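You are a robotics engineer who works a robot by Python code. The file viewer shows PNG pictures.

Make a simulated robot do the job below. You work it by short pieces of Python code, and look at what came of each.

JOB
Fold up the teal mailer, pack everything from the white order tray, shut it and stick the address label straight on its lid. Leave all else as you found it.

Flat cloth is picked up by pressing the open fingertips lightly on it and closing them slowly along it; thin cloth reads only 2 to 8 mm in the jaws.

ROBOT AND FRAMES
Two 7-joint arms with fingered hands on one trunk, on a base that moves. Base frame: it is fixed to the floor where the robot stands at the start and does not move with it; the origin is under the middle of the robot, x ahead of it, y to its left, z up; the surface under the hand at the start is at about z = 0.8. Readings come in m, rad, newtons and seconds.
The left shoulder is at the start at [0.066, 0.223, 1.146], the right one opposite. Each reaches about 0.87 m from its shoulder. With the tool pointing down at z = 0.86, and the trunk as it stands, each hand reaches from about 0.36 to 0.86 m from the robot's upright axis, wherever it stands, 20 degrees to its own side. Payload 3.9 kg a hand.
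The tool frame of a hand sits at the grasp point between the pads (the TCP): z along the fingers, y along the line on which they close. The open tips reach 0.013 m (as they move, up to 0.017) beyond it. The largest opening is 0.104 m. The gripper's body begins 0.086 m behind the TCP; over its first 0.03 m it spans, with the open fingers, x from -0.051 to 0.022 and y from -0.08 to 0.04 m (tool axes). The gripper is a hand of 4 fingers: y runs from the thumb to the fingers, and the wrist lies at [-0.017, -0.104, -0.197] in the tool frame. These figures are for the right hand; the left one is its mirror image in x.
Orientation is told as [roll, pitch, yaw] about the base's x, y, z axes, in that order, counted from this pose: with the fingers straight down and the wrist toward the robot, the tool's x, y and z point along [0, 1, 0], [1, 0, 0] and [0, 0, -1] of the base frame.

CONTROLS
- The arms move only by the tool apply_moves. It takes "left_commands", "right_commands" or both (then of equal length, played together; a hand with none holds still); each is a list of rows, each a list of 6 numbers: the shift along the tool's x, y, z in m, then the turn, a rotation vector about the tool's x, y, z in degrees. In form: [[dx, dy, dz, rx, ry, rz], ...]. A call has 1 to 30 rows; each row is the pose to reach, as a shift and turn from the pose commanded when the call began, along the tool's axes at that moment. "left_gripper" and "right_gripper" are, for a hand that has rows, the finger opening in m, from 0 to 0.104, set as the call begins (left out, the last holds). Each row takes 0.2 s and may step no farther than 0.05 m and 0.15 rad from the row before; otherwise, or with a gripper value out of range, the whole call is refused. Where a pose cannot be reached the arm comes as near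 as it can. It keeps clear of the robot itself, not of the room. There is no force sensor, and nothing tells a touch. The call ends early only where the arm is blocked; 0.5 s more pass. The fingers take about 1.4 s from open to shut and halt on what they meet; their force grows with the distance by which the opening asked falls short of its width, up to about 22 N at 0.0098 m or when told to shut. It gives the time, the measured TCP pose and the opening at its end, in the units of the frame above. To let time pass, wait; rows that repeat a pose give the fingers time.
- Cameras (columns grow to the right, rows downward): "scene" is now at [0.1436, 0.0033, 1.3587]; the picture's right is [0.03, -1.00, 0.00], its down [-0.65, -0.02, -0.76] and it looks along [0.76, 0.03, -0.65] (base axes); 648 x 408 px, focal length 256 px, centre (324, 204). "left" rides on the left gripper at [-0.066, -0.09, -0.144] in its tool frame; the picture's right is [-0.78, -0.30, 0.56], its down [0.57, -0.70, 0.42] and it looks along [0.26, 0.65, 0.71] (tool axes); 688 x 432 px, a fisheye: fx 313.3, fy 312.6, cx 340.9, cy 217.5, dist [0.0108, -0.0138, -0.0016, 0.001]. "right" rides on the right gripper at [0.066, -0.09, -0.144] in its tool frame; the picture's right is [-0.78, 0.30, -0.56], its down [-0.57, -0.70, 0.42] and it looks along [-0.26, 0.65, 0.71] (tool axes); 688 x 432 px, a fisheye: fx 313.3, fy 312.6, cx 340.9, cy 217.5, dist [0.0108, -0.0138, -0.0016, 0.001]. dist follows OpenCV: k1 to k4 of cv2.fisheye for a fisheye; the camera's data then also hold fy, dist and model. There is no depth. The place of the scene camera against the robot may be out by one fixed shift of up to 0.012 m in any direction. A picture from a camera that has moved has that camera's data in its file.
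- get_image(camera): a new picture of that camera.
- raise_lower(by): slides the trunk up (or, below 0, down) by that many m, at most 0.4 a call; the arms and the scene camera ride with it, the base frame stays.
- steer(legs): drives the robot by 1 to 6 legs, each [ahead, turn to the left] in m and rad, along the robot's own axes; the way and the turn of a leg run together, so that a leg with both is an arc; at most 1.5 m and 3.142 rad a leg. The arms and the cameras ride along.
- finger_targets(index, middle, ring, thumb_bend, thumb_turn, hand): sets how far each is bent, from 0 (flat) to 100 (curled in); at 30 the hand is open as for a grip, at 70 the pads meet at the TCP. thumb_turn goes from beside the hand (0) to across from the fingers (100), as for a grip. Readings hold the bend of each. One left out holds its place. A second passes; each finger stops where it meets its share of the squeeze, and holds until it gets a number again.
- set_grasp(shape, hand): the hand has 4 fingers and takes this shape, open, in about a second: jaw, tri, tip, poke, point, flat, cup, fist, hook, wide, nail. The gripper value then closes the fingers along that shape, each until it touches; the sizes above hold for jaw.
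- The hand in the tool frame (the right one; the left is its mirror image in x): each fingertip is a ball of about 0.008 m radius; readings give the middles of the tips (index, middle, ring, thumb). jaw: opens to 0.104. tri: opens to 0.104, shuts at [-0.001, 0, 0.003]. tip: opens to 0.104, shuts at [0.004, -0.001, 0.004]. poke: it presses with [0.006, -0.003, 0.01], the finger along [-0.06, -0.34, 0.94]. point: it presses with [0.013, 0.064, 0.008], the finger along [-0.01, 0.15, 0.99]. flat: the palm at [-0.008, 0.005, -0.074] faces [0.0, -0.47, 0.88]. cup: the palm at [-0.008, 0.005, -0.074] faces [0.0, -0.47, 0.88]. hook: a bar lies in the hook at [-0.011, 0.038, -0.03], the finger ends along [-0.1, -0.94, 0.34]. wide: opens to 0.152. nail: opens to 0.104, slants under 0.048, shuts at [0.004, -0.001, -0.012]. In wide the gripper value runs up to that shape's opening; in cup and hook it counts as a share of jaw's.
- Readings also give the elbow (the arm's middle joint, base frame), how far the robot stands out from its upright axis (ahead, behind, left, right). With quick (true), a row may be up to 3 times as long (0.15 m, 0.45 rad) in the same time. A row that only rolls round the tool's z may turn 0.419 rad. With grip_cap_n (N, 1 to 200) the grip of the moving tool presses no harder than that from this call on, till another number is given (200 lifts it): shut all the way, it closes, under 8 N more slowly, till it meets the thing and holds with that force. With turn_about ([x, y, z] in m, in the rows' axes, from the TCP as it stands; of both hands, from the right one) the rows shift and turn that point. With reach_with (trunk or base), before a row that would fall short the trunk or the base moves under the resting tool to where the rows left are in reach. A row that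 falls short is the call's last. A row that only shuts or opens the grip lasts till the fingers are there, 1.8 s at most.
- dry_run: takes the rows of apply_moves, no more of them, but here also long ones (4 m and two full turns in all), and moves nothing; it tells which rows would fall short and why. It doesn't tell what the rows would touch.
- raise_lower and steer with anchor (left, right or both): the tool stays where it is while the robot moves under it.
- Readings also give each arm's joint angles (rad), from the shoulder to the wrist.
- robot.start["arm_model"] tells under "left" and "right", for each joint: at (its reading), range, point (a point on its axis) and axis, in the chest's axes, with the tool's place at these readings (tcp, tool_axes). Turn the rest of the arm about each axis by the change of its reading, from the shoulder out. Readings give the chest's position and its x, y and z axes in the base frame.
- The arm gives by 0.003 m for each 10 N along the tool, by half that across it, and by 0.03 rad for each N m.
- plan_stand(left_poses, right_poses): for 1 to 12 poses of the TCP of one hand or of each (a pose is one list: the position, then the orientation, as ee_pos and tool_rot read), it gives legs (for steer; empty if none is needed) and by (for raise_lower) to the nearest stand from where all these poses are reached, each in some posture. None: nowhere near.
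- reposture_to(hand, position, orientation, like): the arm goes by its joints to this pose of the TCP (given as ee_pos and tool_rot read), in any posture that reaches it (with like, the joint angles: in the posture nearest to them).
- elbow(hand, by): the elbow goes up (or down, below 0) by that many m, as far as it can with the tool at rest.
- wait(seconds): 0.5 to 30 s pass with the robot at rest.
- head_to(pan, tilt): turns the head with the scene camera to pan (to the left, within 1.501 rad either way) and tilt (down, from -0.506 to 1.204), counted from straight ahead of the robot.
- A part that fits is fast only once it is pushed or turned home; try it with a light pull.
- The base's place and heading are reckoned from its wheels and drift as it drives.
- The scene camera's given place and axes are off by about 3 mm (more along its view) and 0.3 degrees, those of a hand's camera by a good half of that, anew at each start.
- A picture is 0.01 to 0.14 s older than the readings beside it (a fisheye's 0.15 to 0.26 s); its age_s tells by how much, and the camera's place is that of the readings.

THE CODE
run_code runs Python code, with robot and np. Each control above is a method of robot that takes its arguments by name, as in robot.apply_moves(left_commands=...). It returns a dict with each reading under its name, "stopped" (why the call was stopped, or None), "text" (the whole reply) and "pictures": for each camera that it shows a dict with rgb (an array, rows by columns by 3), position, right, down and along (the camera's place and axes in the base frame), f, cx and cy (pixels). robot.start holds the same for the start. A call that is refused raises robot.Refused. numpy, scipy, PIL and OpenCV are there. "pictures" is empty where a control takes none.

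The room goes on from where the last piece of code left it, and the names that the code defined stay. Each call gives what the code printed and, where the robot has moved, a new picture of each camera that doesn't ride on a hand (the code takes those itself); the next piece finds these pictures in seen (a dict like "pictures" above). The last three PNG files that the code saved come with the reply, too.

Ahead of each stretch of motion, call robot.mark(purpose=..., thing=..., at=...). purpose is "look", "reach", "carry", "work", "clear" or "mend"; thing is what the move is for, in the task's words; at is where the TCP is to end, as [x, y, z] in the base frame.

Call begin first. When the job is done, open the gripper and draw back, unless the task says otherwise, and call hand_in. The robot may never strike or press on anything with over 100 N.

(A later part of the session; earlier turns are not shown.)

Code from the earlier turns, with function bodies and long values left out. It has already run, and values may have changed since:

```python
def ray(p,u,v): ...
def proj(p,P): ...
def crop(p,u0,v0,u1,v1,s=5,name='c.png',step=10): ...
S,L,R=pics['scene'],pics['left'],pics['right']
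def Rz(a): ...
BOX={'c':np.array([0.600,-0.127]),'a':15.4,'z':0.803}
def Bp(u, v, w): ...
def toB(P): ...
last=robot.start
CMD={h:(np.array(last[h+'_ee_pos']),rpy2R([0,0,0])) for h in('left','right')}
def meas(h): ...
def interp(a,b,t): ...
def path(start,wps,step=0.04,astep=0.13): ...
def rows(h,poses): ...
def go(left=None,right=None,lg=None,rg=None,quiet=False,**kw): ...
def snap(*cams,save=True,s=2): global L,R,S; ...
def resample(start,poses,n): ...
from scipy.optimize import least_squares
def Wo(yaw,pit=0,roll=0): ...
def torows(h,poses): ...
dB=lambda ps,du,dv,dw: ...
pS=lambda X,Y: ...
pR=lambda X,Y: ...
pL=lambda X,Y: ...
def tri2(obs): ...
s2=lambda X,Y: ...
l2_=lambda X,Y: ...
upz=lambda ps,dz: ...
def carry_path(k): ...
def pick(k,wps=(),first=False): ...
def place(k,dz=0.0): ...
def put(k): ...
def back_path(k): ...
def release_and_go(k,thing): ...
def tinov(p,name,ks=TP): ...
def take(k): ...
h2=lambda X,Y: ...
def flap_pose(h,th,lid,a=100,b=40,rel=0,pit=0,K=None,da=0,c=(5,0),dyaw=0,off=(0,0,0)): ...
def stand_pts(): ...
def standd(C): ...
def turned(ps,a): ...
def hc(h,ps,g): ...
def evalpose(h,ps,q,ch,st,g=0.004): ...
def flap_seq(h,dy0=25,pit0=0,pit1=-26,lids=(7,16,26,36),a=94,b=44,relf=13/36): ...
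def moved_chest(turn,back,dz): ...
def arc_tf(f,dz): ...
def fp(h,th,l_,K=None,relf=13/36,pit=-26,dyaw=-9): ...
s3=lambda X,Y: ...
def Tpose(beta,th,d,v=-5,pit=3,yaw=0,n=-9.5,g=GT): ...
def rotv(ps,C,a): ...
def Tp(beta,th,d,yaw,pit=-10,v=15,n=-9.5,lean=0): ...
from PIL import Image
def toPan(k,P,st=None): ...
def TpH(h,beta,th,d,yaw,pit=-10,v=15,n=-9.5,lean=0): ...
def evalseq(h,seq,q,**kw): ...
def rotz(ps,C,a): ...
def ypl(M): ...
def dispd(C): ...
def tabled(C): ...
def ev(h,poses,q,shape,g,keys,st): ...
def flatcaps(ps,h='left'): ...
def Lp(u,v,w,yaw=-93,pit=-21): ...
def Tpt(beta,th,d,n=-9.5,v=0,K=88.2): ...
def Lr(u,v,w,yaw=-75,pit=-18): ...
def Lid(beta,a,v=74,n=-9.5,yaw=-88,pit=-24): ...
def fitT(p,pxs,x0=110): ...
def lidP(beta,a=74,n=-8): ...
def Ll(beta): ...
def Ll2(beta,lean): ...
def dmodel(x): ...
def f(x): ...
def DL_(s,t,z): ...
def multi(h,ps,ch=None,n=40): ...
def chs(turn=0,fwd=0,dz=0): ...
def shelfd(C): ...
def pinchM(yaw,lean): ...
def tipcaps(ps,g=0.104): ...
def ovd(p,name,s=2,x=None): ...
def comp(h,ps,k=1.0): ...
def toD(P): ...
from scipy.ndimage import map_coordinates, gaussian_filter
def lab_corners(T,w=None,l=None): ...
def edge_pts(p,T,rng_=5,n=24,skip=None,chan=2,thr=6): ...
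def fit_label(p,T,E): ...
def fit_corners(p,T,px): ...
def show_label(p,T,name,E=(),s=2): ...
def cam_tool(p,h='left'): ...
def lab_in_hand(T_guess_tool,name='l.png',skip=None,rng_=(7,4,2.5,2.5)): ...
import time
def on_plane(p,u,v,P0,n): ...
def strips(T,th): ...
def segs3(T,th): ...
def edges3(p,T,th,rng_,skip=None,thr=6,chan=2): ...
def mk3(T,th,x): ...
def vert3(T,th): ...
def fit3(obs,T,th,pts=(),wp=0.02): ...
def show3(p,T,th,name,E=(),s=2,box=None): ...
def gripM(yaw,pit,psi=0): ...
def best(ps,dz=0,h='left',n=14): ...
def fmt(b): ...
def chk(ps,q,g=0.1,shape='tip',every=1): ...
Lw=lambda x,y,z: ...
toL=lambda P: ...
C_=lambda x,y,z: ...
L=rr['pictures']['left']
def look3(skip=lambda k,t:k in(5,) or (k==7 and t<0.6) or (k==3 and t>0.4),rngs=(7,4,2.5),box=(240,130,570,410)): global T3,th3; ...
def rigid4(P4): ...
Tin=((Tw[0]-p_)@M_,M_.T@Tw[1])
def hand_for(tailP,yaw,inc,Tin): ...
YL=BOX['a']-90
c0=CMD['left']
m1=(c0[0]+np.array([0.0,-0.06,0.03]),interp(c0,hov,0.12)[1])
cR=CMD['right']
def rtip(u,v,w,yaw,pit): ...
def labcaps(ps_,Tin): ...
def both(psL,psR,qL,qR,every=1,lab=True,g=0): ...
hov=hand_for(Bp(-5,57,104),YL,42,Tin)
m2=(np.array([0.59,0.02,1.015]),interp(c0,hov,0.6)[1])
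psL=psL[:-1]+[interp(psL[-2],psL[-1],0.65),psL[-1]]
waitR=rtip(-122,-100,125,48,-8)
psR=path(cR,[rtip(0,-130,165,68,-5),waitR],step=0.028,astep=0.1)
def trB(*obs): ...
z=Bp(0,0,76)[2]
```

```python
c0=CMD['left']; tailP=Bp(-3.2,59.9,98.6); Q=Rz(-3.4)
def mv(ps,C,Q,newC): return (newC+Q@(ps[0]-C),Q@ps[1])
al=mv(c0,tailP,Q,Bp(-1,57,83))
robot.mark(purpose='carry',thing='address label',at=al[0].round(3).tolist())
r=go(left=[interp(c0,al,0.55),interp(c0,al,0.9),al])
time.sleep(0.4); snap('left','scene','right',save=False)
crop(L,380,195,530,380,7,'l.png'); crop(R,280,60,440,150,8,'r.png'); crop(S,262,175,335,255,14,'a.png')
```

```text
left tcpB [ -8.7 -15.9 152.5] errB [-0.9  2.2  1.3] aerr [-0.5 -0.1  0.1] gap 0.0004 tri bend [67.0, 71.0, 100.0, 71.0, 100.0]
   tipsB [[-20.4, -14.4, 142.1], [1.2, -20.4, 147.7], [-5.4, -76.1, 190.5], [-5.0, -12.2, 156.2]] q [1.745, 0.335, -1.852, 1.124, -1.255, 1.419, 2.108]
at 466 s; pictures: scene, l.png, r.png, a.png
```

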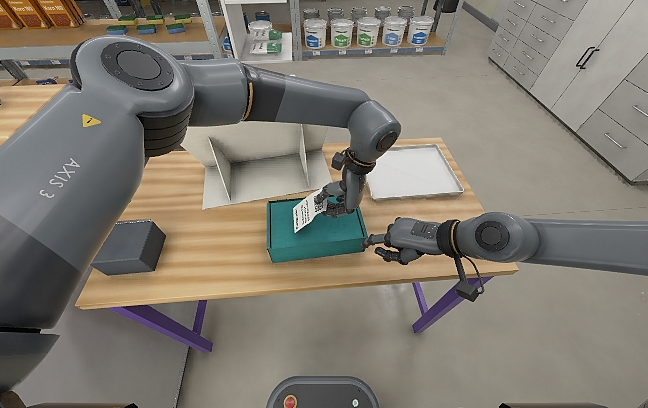

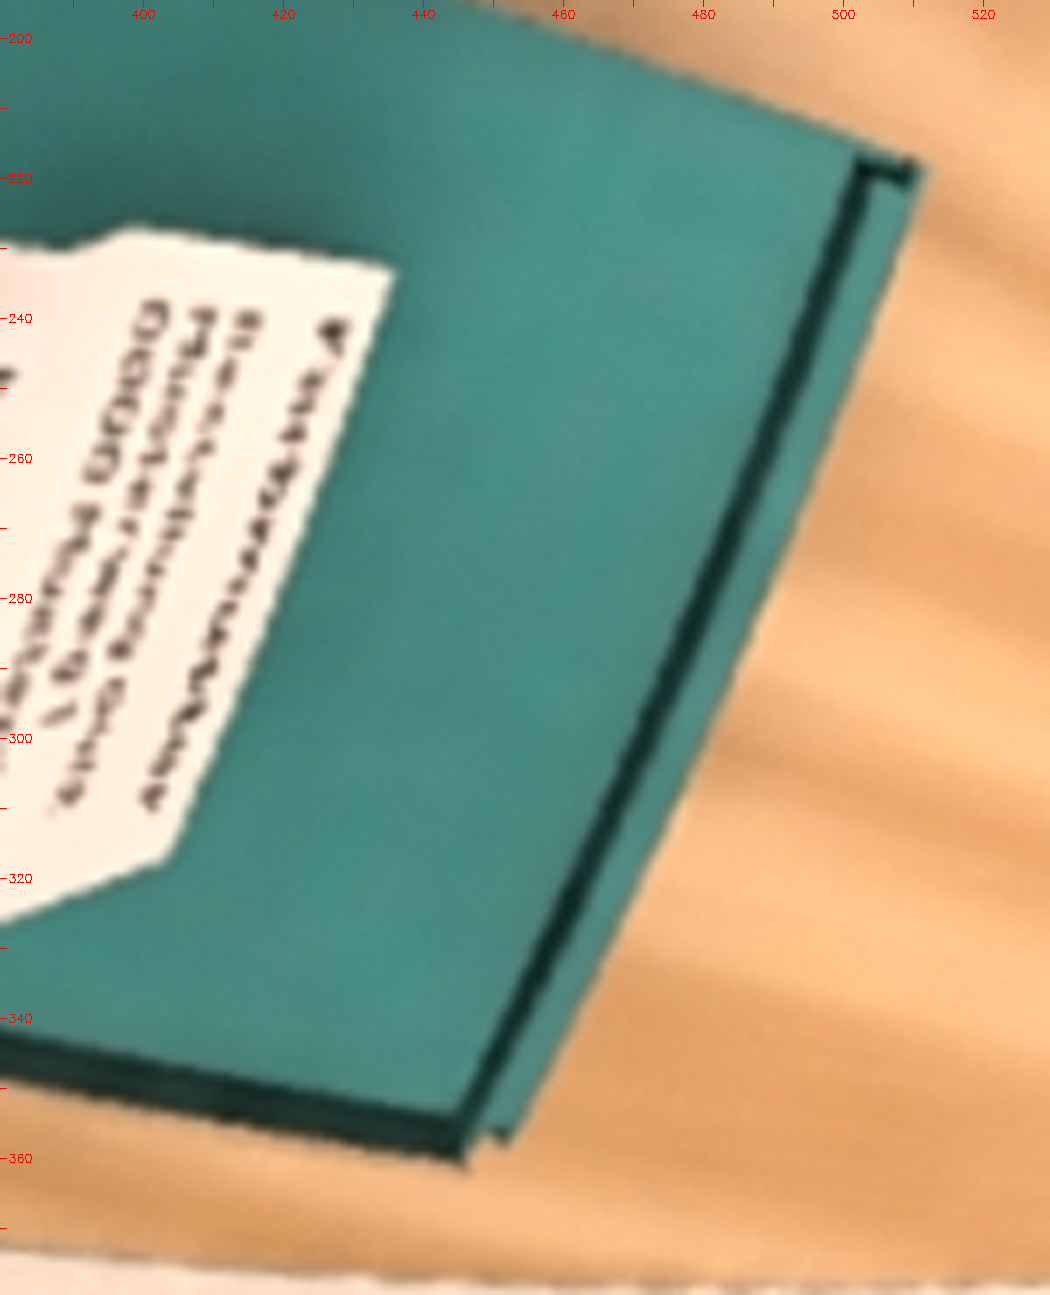

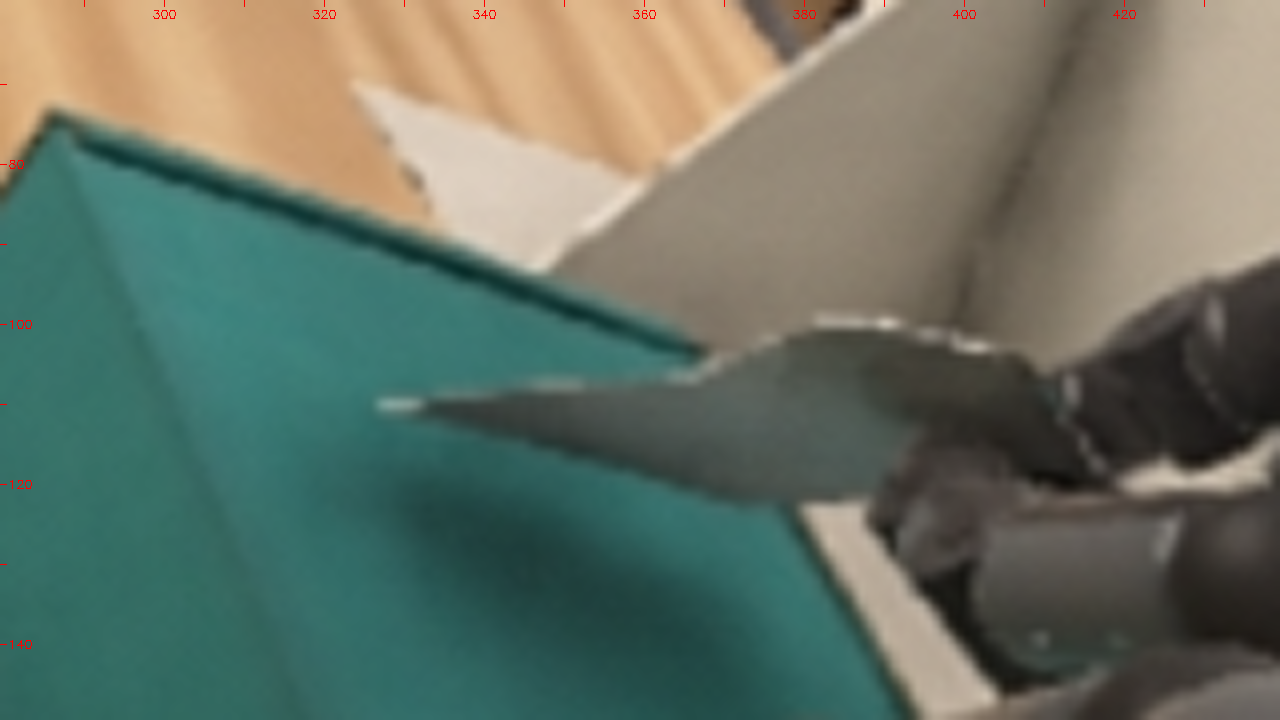

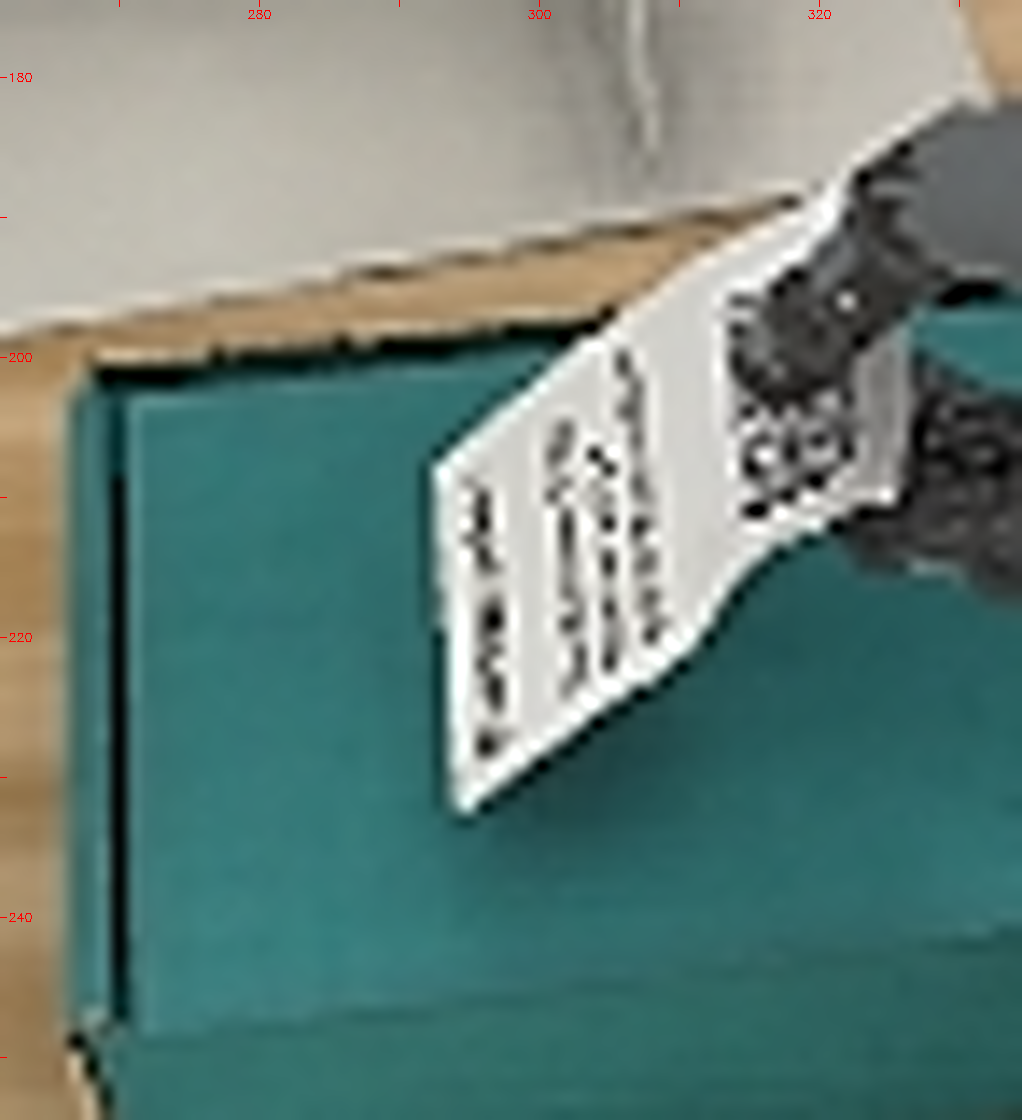

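```python
cl=lambda x,y,s,u0,v0:(x/s+u0-.5,y/s+v0-.5)
lR0,lL0=cl(398,269,7,380,195),cl(170,860,7,380,195); sR0,sL0=cl(457,819,14,262,175),cl(432,468,14,262,175)
a=trB((L,lR0),(S,sR0),(R,cl(372,405,8,280,60))); b=trB((L,lL0),(S,sL0)); a2=trB((L,lR0),(S,sR0)); print(a,a2,b,'yaw',np.degrees(np.arctan2(b[0][1]-a2[0][1],b[0][0]-a2[0][0])))
for p_,uvs in((L,(lR0,lL0,cl(855,155,7,380,195),cl(452,1115,7,380,195))),(S,(sR0,sL0,cl(128,1035,14,262,175),cl(128,392,14,262,175)))):
    X=[]
    for uv,w in zip(uvs,(83,83,76,76)):
        o,d=ray(p_,*uv); X.append(toB(o+d*(Bp(0,0,w)[2]-o[2])/d[2]))
    print(np.round(X,1).tolist(),[round(np.degrees(np.arctan2(X[i+1][1]-X[i][1],X[i+1][0]-X[i][0])),1) for i in(0,2)])
p_,M_=meas('left')
for n,v in (('PIP',(-0.012,0.036,-0.033)),('knuckle',(-0.012,0.028,-0.078)),('DIP',(-0.01,0.026,-0.012))): print(n,(toB(p_+M_@np.array(v))-toB(p_)).round(0))
print((Rz(BOX['a']).T@M_).T.round(2))
```

```text
(array([-40.7,  56.3,  81.5]), [1.4, 0.9, 0.7]) (array([-40. ,  56.3,  80.1]), [1.0, 1.0]) (array([39.8, 56.2, 79.4]), [0.8, 0.8]) yaw -0.0717991848643939
[[-40.9, 54.3, 83.0], [37.5, 54.1, 83.0], [-70.9, 112.1, 76.0], [70.5, 112.1, 76.0]] [np.float64(-0.1), np.float64(-0.0)]
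[[-41.1, 57.0, 83.0], [37.8, 56.5, 83.0], [-72.2, 116.1, 76.0], [70.3, 114.6, 76.0]] [np.float64(-0.4), np.float64(-0.6)]
PIP [-38. -32.  -5.]
knuckle [-51. -60.  29.]
DIP [-25. -14. -11.]
[[ 0.81 -0.57 -0.17]
 [-0.47 -0.44 -0.76]
 [ 0.36  0.7  -0.62]]
at 466 s; pictures: none, as the robot has not moved
```

```python
c0=CMD['left']
D_=lambda du,dv,dw: Rz(BOX['a'])@np.array([du,dv,dw])/1000
psL=[(c0[0]+D_(0,dv,dw),c0[1]) for dv,dw in ((0,-3),(-1,-6),(-3.5,-10),(-6.5,-15),(-10,-21),(-13,-27),(-16,-33),(-18,-38),(-19.5,-42))]
cR=CMD['right']
psR=path(cR,[rtip(-95,10,120,18,-14),rtip(-3,41,108,6,-16)],step=0.04,astep=0.13); print(len(psR))
psL=resample(c0,psL,len(psR))
both(psL,psR,np.array(last['left_joint angles']),np.array(last['right_joint angles']),lab=False,every=2)
d=robot.dry_run(right_commands=rows('right',psR))['text']; print(d)
if 'every row' in d:
    robot.mark(purpose='carry',thing='address label',at=psL[-1][0].round(3).tolist())
    r=go(left=psL,right=psR)
    time.sleep(0.4); snap('left','scene','right',save=False)
    crop(L,280,130,570,410,4,'l.png'); Image.fromarray(R['rgb']).resize((1376,864),Image.LANCZOS).save('r.png'); crop(S,255,170,375,280,9,'a.png')
```

```text
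8
0 [ -8. -18. 148.] 0.0 0.0 cam 37 86 LR (47, 'palmI', 'dI') st (160, 'hub') sh 437 di 422 box (51, 'dR', 'lid') (54, 'dI') [ 1.7  0.3 -1.9  1.1 -1.3  1.4  2.1] [ 1.8  1.5 -2.6  2.3 -0.9 -0.2  2.2]
2 [ -8. -23. 139.] 0.0 0.0 cam 37 83 LR (40, 'palmI', 'palmR') st (157, 'hub') sh 440 di 420 box (43, 'dR', 'lid') (46, 'dI') [ 1.7  0.3 -1.9  1.1 -1.3  1.4  2.1] [ 1.7  1.2 -2.5  2.4 -0.5 -0.7  2.2]
4 [ -8. -30. 126.] 0.0 0.0 cam 37 85 LR (56, 'palmI', 'palmR') st (153, 'hub') sh 445 di 417 box (30, 'dR', 'lid') (40, 'dI') [ 1.7  0.2 -1.9  1.  -1.3  1.4  2.1] [ 1.6  0.9 -2.4  2.5 -0.2 -1.2  2.2]
6 [ -8. -36. 114.] 0.0 0.0 cam 37 87 LR (41, 'dI', 'pR') st (149, 'hub') sh 450 di 414 box (18, 'dR', 'lid') (28, 'dI') [ 1.7  0.2 -1.9  1.  -1.3  1.4  2.1] [ 1.6  0.7 -2.2  2.3  0.  -1.3  2.3]
7 [ -8. -38. 109.] 0.0 0.0 cam 36 87 LR (31, 't1', 'palmR') st (148, 'hub') sh 451 di 413 box (13, 'dR', 'lid') (24, 'dI') [ 1.7  0.2 -1.9  1.  -1.3  1.4  2.1] [ 1.6  0.7 -2.1  2.2  0.1 -1.3  2.3]
every row is in reach
right fingertips at the last pose, as now bent (base frame): [[0.625, -0.136, 0.911], [0.556, -0.188, 0.946], [0.558, -0.207, 0.95], [0.587, -0.145, 0.927]]
left tcpB [ -8.6 -36.5 109.1] errB [-0.7  1.  -0.1] aerr [-0.5 -0.1  0.1] gap 0.0004 tri bend [67.0, 71.0, 100.0, 71.0, 100.0]
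   tipsB [[-20.3, -35.0, 98.7], [1.3, -41.1, 104.3], [-5.3, -96.8, 147.1], [-4.9, -32.8, 112.8]] q [1.67, 0.206, -1.878, 0.972, -1.269, 1.384, 2.087]
right tcpB [-63.1  22.9  90.1] errB [-2.1  1.1 -1.7] aerr [0.3 0.1 0.1] gap 0.0961 point bend [30.0, 100.0, 100.0, 99.0, 87.0]
   tipsB [[-4.3, 42.1, 108.0], [-84.3, 9.0, 142.1], [-85.8, -10.0, 146.2], [-43.3, 42.3, 123.3]] q [1.351, 0.71, -1.991, 2.176, 0.03, -1.316, 2.096]
at 468 s; pictures: scene, l.png, r.png, a.png
```

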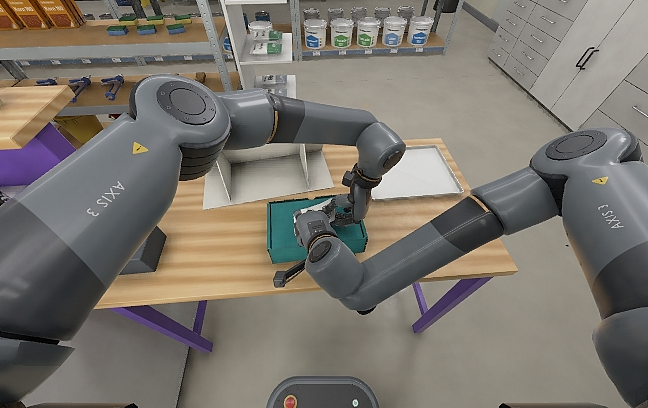

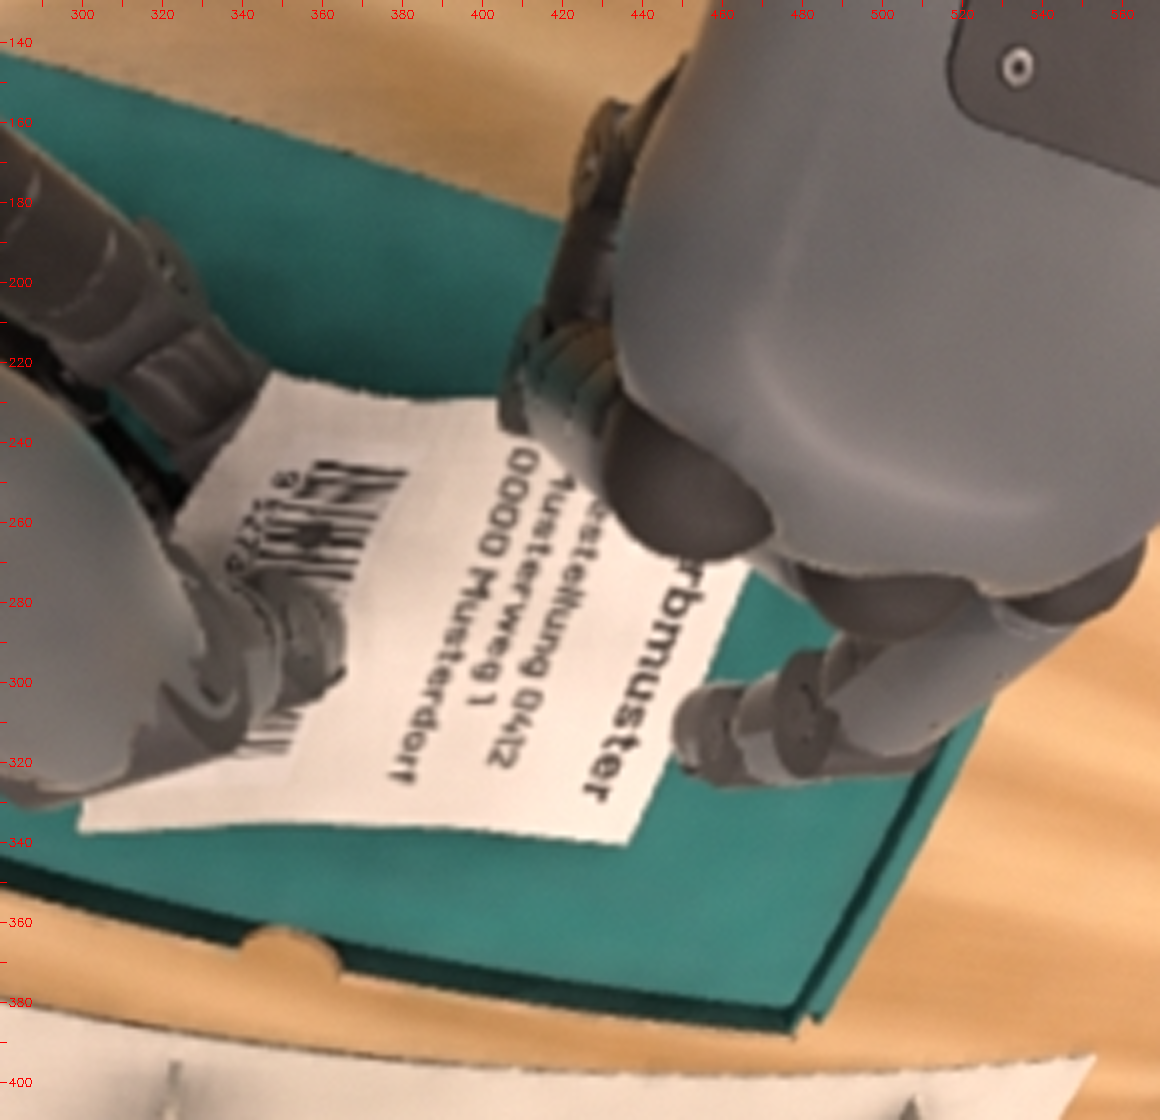

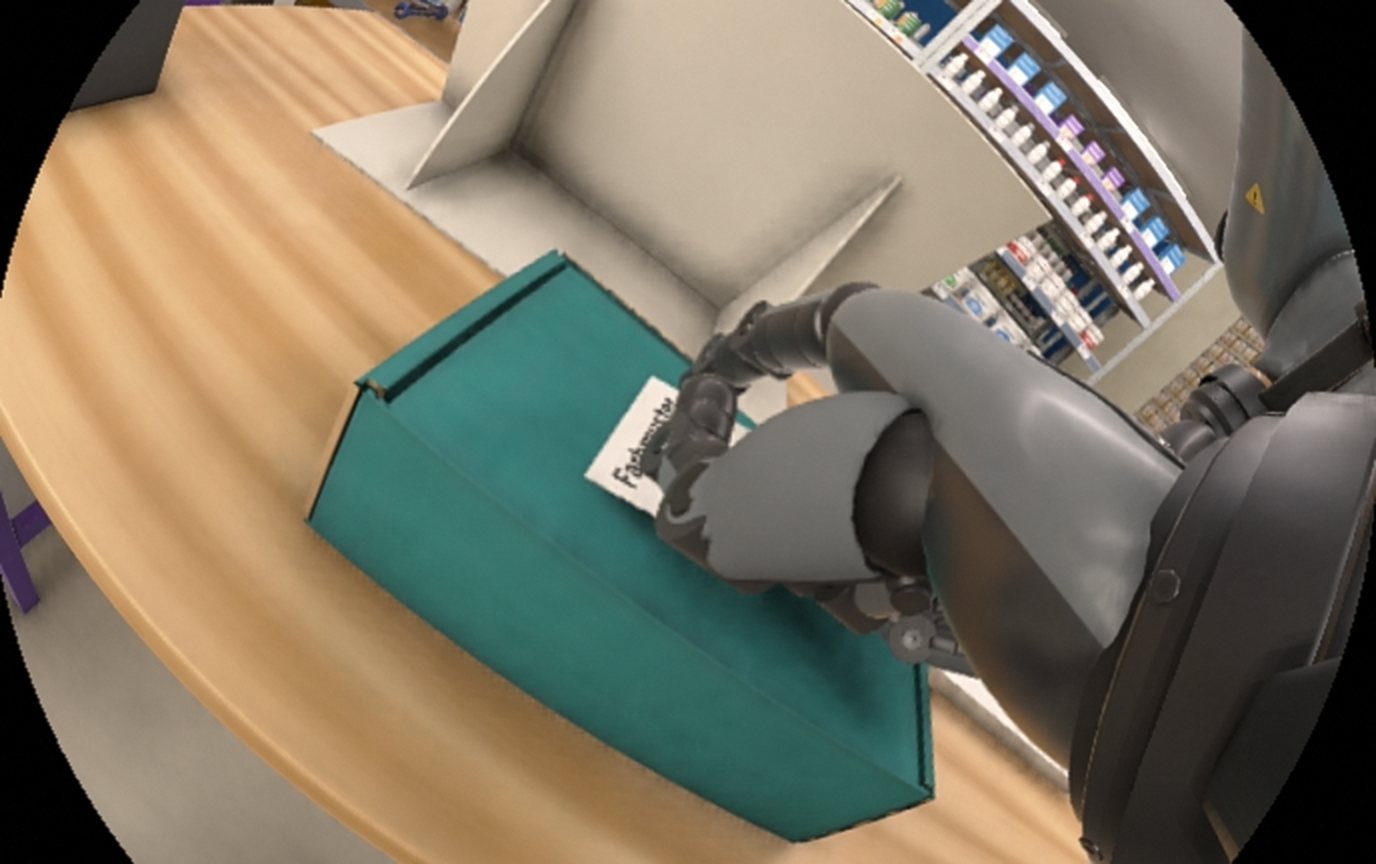

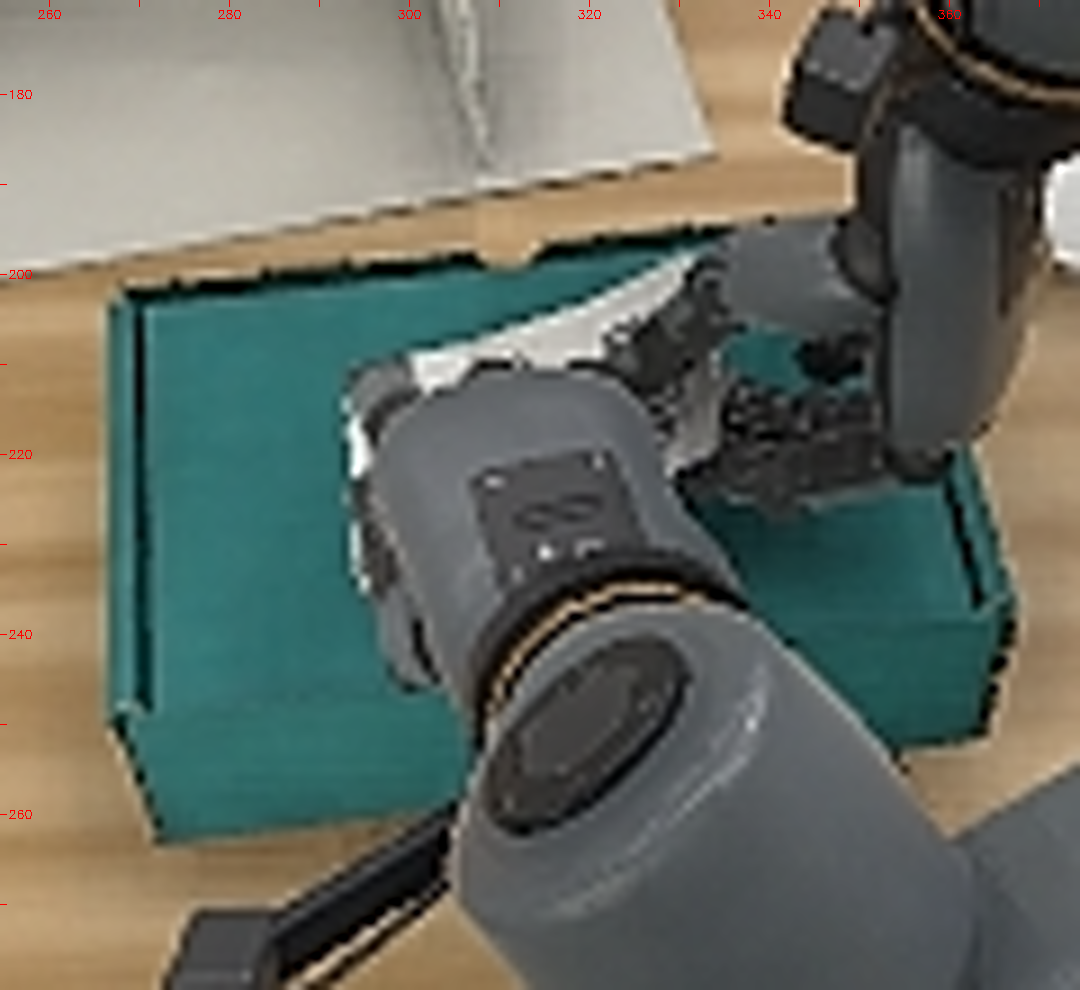

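```python
def onw(p_,uv,w=76):
    o,d=ray(p_,*uv); return toB(o+d*(Bp(0,0,w)[2]-o[2])/d[2])
def line(p_,a,b,w=76):
    A,B=onw(p_,a,w),onw(p_,b,w); return A[:2].round(1).tolist(),B[:2].round(1).tolist(),round(float(np.degrees(np.arctan2(B[1]-A[1],B[0]-A[0]))),1)
print('L tail',line(L,cl(750,572,4,280,130),cl(630,846,4,280,130)),'lid',line(L,cl(925,760,4,280,130),cl(790,1005,4,280,130)))
print('R tail',line(R,cl(584,475,2,0,0),cl(652,376,2,0,0)),'lid',line(R,cl(385,400,2,0,0),cl(567,262,2,0,0)))
print(trB((L,cl(630,846,4,280,130)),(R,cl(652,376,2,0,0))))
```

```text
L tail ([-26.2, 52.4], [33.0, 52.5], 0.1) lid ([2.4, 110.3], [66.2, 109.4], -0.8)
R tail ([-39.9, 55.7], [39.9, 53.6], -1.5) lid ([-70.2, 115.7], [72.8, 117.1], 0.5)
(array([32.9, 53. , 78.4]), [1.7, 1.7])
at 468 s; pictures: none, as the robot has not moved
```

```python
def edgefit(p_,A,B,nrm,chan=0,sign=-1,rng_=5,w=76.5,n=30,thr=2):
    """edge near segment A-B (box u,v); nrm: outward direction in (u,v); sign -1: gets darker outward"""
    g=gaussian_filter(p_['rgb'][:,:,chan].astype(float),0.6); A,B,nrm=map(np.array,(A,B,nrm)); out=[]
    for t in np.linspace(0,1,n):
        s=np.linspace(-rng_,rng_,81); P=A+(B-A)*t+s[:,None]*nrm
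        uv=np.array([proj(p_,Bp(a,b,w)) for a,b in P]); v=map_coordinates(g,[uv[:,1],uv[:,0]],order=1); gr=sign*np.gradient(v,s); i=gr.argmax()
        if gr[i]>thr and 2<i<78:
            wt=np.clip(gr-0.5*gr[i],0,None)*(np.abs(s-s[i])<2); out.append(A+(B-A)*t+nrm*(wt@s/wt.sum()))
    X=np.array(out); d=(B-A)/np.linalg.norm(B-A); nn=np.array([-d[1],d[0]]); x=(X-(A+B)/2)@d; y=(X-(A+B)/2)@nn
    r=least_squares(lambda k:k[0]*x+k[1]-y,[0,0],loss='cauchy',f_scale=0.3)
    return dict(ang=round(float(np.degrees(np.arctan(r.x[0]))),2),mid=((A+B)/2+nn*r.x[1]).round(1).tolist(),n=len(X),res=round(float(np.median(np.abs(r.fun))),2))
print('L tail',edgefit(L,(-22,53),(30,53),(0,1)))
print('L lid left',edgefit(L,(15,110),(62,110),(0,1),chan=1))
print('L lid far',edgefit(L,(66,20),(66,105),(1,0),chan=1))
print('L label far',edgefit(L,(33,20),(33,50),(1,0)))
print('R tail',edgefit(R,(-36,55),(34,54),(0,1)))
print('R lid left',edgefit(R,(-62,115),(65,116),(0,1),chan=1))
print('R label near',edgefit(R,(-40,28),(-40,52),(-1,0)))
```

```text
L tail {'ang': -0.11, 'mid': [4.0, 51.7], 'n': 30, 'res': 0.11}
L lid left {'ang': 0.24, 'mid': [38.5, 109.3], 'n': 30, 'res': 0.07}
L lid far {'ang': -0.02, 'mid': [66.5, 62.5], 'n': 30, 'res': 0.06}
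L label far {'ang': 5.74, 'mid': [34.3, 35.0], 'n': 30, 'res': 0.08}
R tail {'ang': -0.42, 'mid': [-1.0, 54.7], 'n': 30, 'res': 0.03}
R lid left {'ang': -0.23, 'mid': [1.5, 114.2], 'n': 30, 'res': 0.06}
R label near {'ang': 12.22, 'mid': [-37.4, 40.0], 'n': 24, 'res': 0.12}
at 468 s; pictures: none, as the robot has not moved
```

```python
RT=lambda u,v,w: rtip(u+1.3,v-1.1,w,6,-16)
robot.mark(purpose='work',thing='address label',at=RT(-1,37,79)[0].round(3).tolist())
r=go(right=[RT(-2,38.5,96),RT(-1,37,87),RT(-1,37,82),RT(-1,37,79)])
time.sleep(0.4); snap('left','right',save=False)
crop(L,280,130,570,410,4,'l.png'); crop(R,160,110,420,320,5,'r.png')
print('L tail',edgefit(L,(-15,53),(30,53),(0,1))); print('L label far',edgefit(L,(34,20),(34,50),(1,0)))
print('R tail',edgefit(R,(-36,55),(34,55),(0,1))); print('R lid left',edgefit(R,(-62,115),(65,115),(0,1),chan=1)); print('R label near',edgefit(R,(-40,28),(-40,52),(-1,0)))
```

```text
right tcpB [-60.2  18.3  63.1] errB [-2.4  1.5  0.3] aerr [ 0.3 -0.3  0. ] gap 0.0 point bend [29.0, 100.0, 100.0, 99.0, 87.0]
   tipsB [[-1.1, 37.8, 81.7], [-81.7, 4.5, 114.9], [-83.6, -14.1, 119.3], [-40.6, 37.7, 96.4]] q [1.295, 0.688, -2.016, 2.101, -0.037, -1.286, 2.117]
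L tail {'ang': 16.35, 'mid': [7.5, 54.1], 'n': 12, 'res': 1.02}
L label far {'ang': -2.45, 'mid': [35.3, 35.0], 'n': 29, 'res': 0.06}
R tail {'ang': -2.47, 'mid': [-1.0, 51.6], 'n': 26, 'res': 0.04}
R lid left {'ang': 0.34, 'mid': [1.5, 113.0], 'n': 30, 'res': 0.05}
R label near {'ang': 1.7, 'mid': [-36.7, 40.0], 'n': 25, 'res': 0.25}
at 470 s; pictures: scene, l.png, r.png
```

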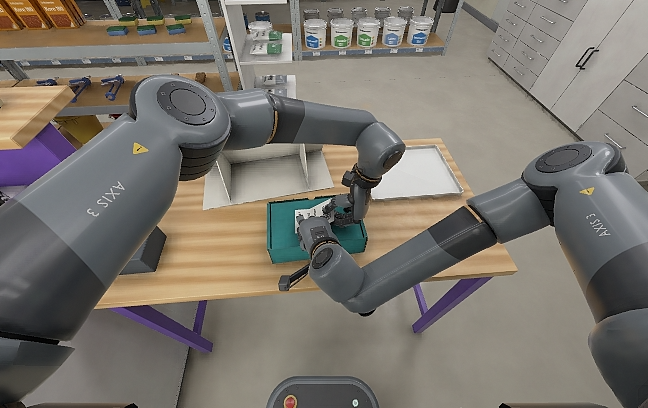

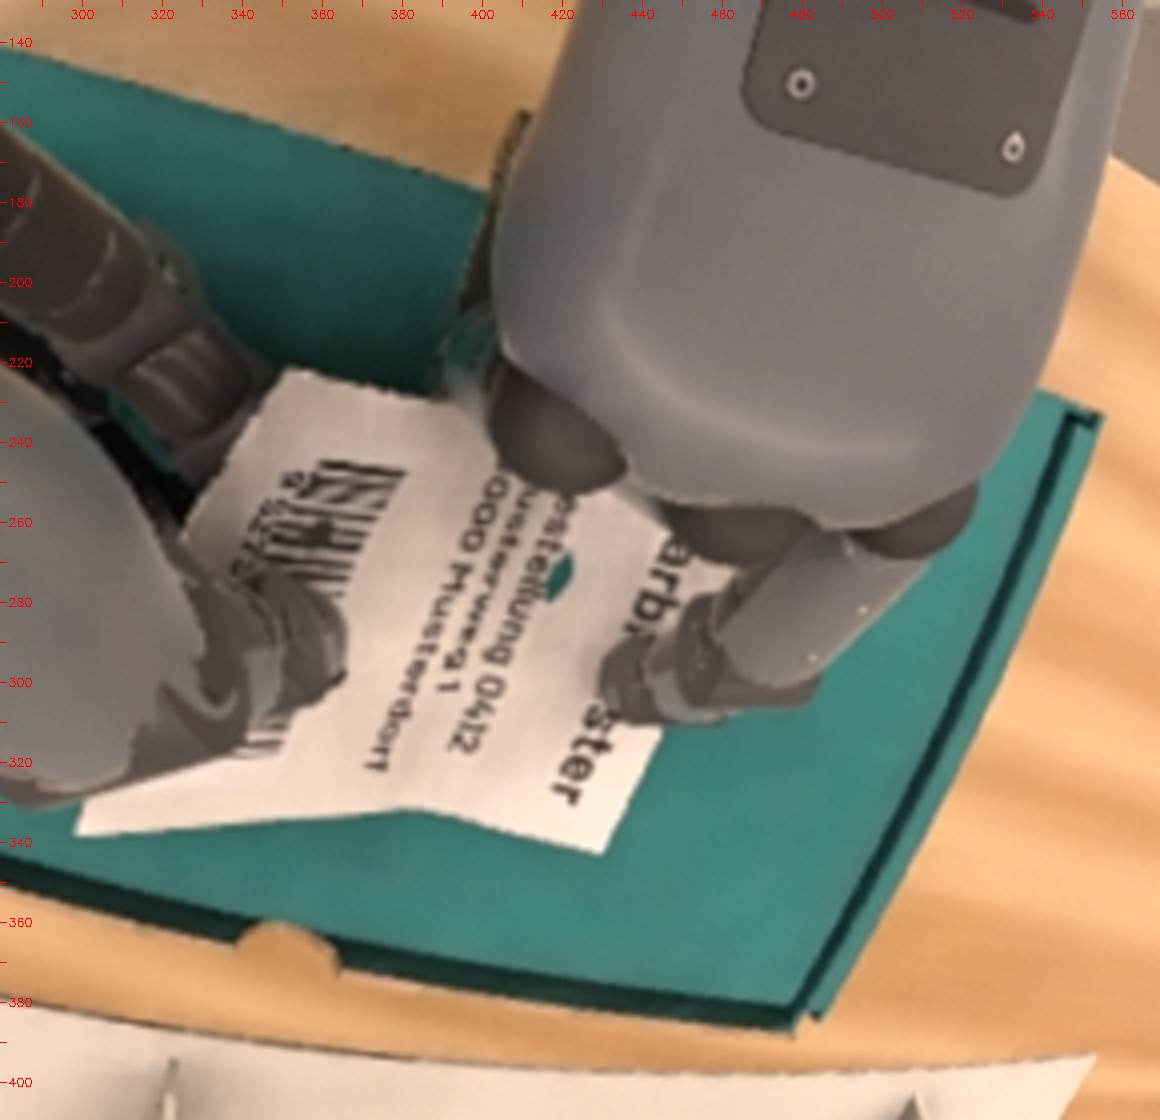

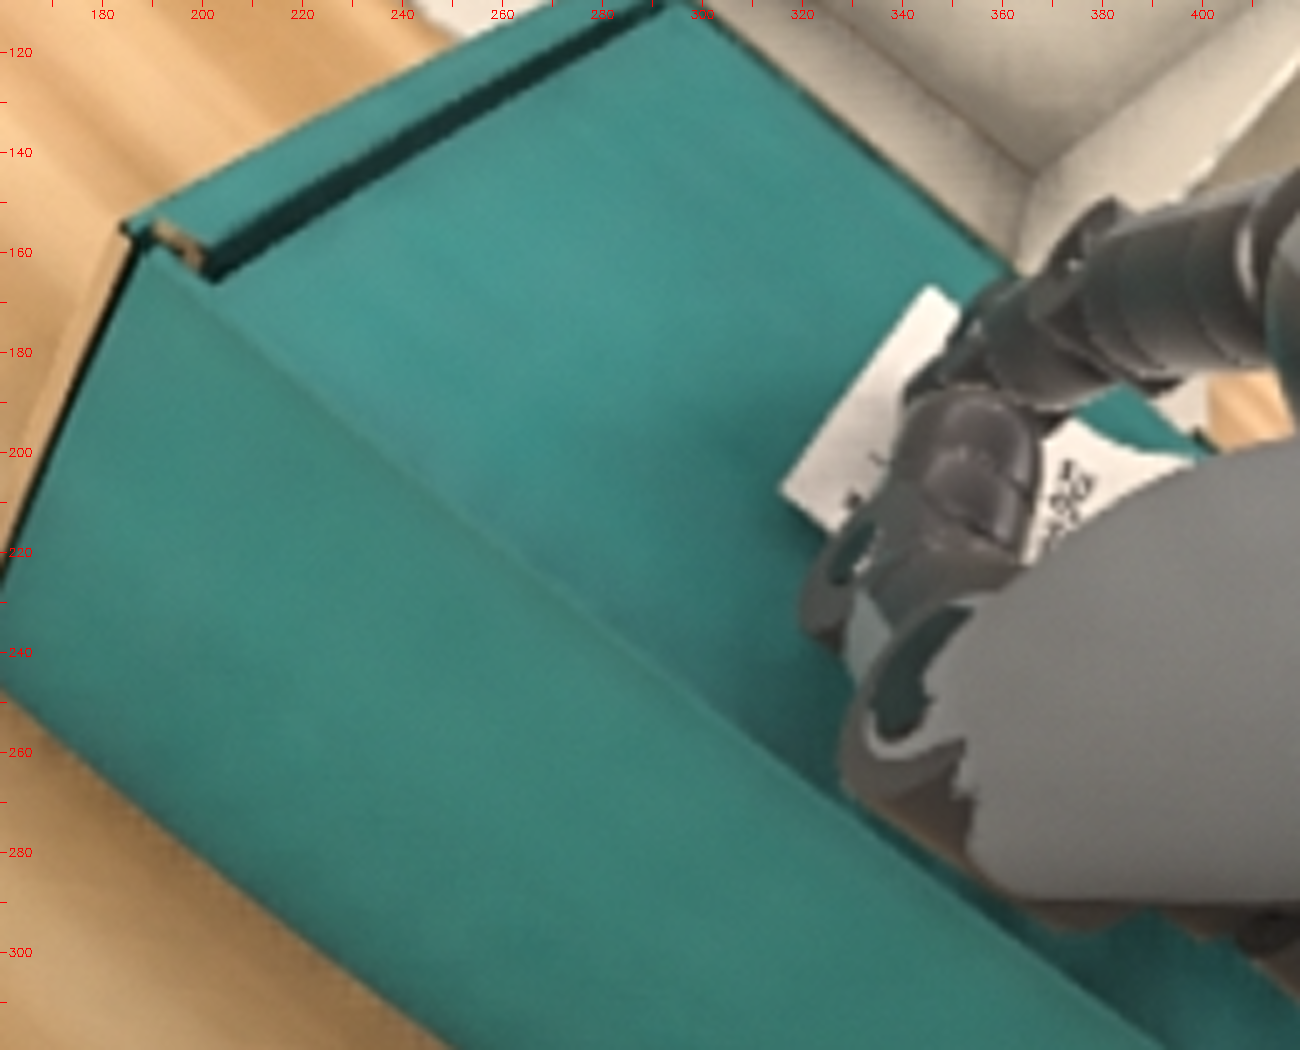

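```python
c0=CMD['left']; C=Bp(-1,38,77)
cor=mv(c0,C,Rz(2.8),C+D_(0,1.0,0))
robot.mark(purpose='work',thing='address label',at=cor[0].round(3).tolist())
r=go(left=[interp(c0,cor,0.5),cor])
time.sleep(0.4); snap('left','right',save=False)
crop(L,280,130,570,410,4,'l.png')
def meas_tail():
    print('L tail',edgefit(L,(14,52),(31,52),(0,1),rng_=4),'\nL label far',edgefit(L,(35,20),(35,48),(1,0)),'\nL lid far',edgefit(L,(66,20),(66,105),(1,0),chan=1),'\nL lid left',edgefit(L,(-55,110),(62,110),(0,1),chan=1))
    print('R tail',edgefit(R,(-36,53),(34,53),(0,1)),'\nR lid left',edgefit(R,(-62,115),(65,115),(0,1),chan=1))
meas_tail()
```

```text
left tcpB [ -3.4 -37.  109.5] errB [ 0.7 -0.2  0.3] aerr [-0.4  0.  -0.1] gap 0.0004 tri bend [68.0, 71.0, 100.0, 71.0, 100.0]
   tipsB [[-14.3, -36.3, 99.9], [6.6, -41.1, 104.7], [2.7, -97.1, 147.3], [0.1, -33.2, 113.2]] q [1.66, 0.197, -1.878, 0.929, -1.257, 1.398, 2.094]
Traceback (most recent call last):
  File "code339", line 11, in <module>
    meas_tail()
    ~~~~~~~~~^^
  File "code339", line 9, in meas_tail
    print('L tail',edgefit(L,(14,52),(31,52),(0,1),rng_=4),'\nL label far',edgefit(L,(35,20),(35,48),(1,0)),'\nL lid far',edgefit(L,(66,20),(66,105),(1,0),chan=1),'\nL lid left',edgefit(L,(-55,110),(62,110),(0,1),chan=1))
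                   ~~~~~~~^^^^^^^^^^^^^^^^^^^^^^^^^^^^^^^^
  File "code337", line 10, in edgefit
    X=np.array(out); d=(B-A)/np.linalg.norm(B-A); nn=np.array([-d[1],d[0]]); x=(X-(A+B)/2)@d; y=(X-(A+B)/2)@nn
                                                                                ~^~~~~~~~
ValueError: operands could not be broadcast together with shapes (0,) (2,)
at 470 s; pictures: scene, l.png
```

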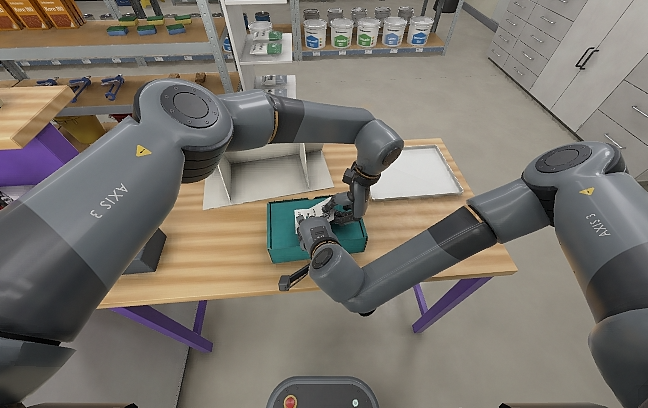

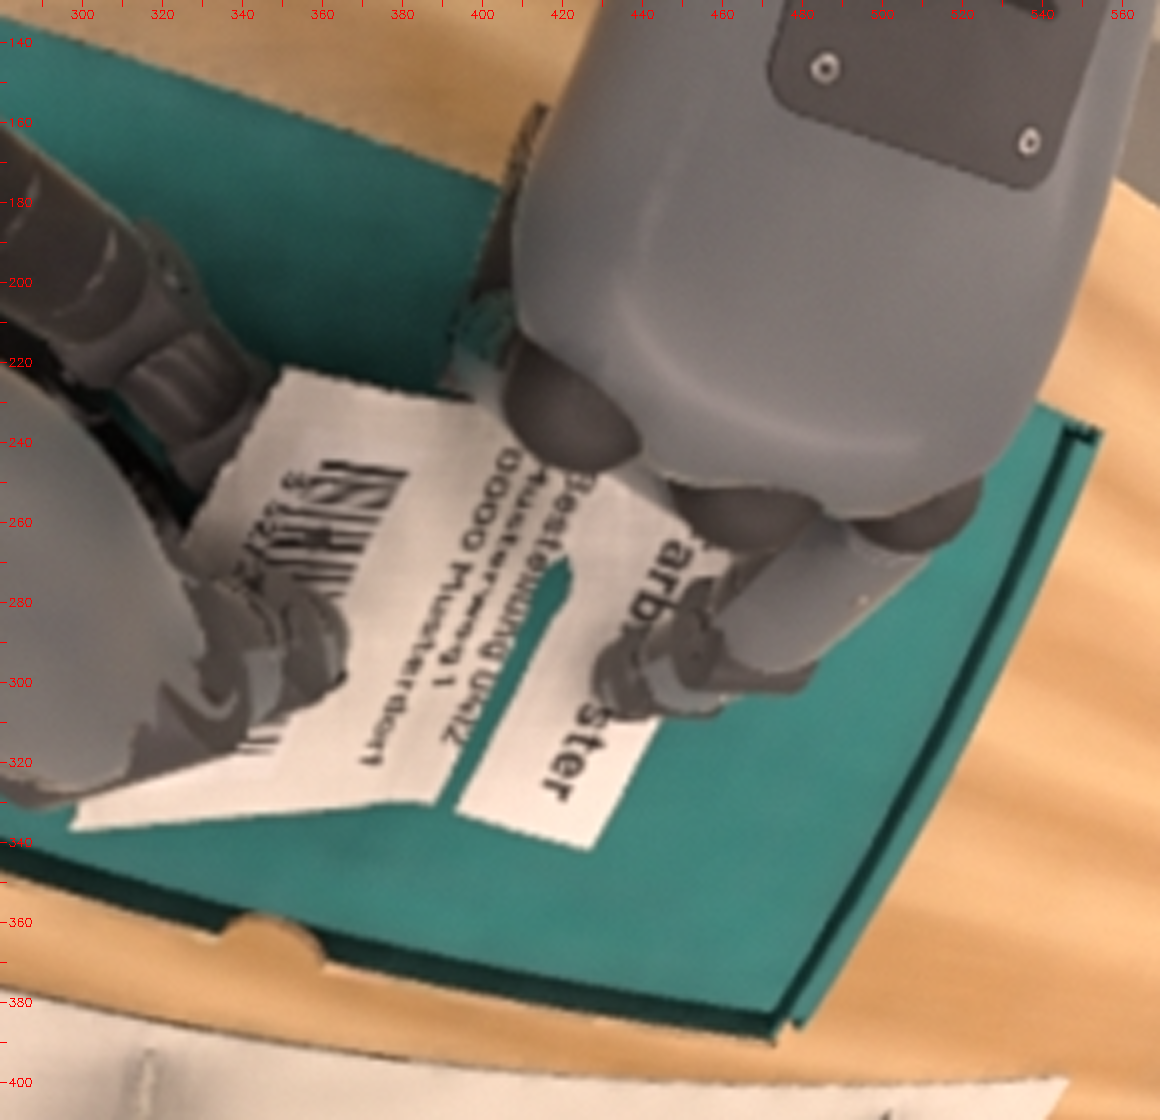

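```python
def ef(n,*a,**k):
    try: print(n,edgefit(*a,**k))
    except Exception as e: print(n,'none')
ef('L tail',L,(12,51),(31,51),(0,1),rng_=7); ef('L label far',L,(35,26),(35,46),(1,0)); ef('L lid far',L,(66,20),(66,105),(1,0),chan=1); ef('L lid left',L,(-55,110),(62,110),(0,1),chan=1)
ef('R tail',R,(-36,53),(34,53),(0,1)); ef('R lid left',R,(-62,115),(65,115),(0,1),chan=1)
crop(R,290,140,420,240,9,'r.png')
```

```text
L tail {'ang': -1.17, 'mid': [21.5, 47.5], 'n': 30, 'res': 0.05}
L label far {'ang': -1.76, 'mid': [37.0, 36.0], 'n': 30, 'res': 0.05}
L lid far {'ang': 0.27, 'mid': [68.5, 62.5], 'n': 30, 'res': 0.06}
L lid left {'ang': 0.32, 'mid': [3.5, 109.3], 'n': 30, 'res': 0.1}
R tail {'ang': -1.32, 'mid': [-1.0, 52.0], 'n': 29, 'res': 0.08}
R lid left {'ang': 0.48, 'mid': [1.5, 113.4], 'n': 30, 'res': 0.06}
at 470 s; pictures: r.png
```

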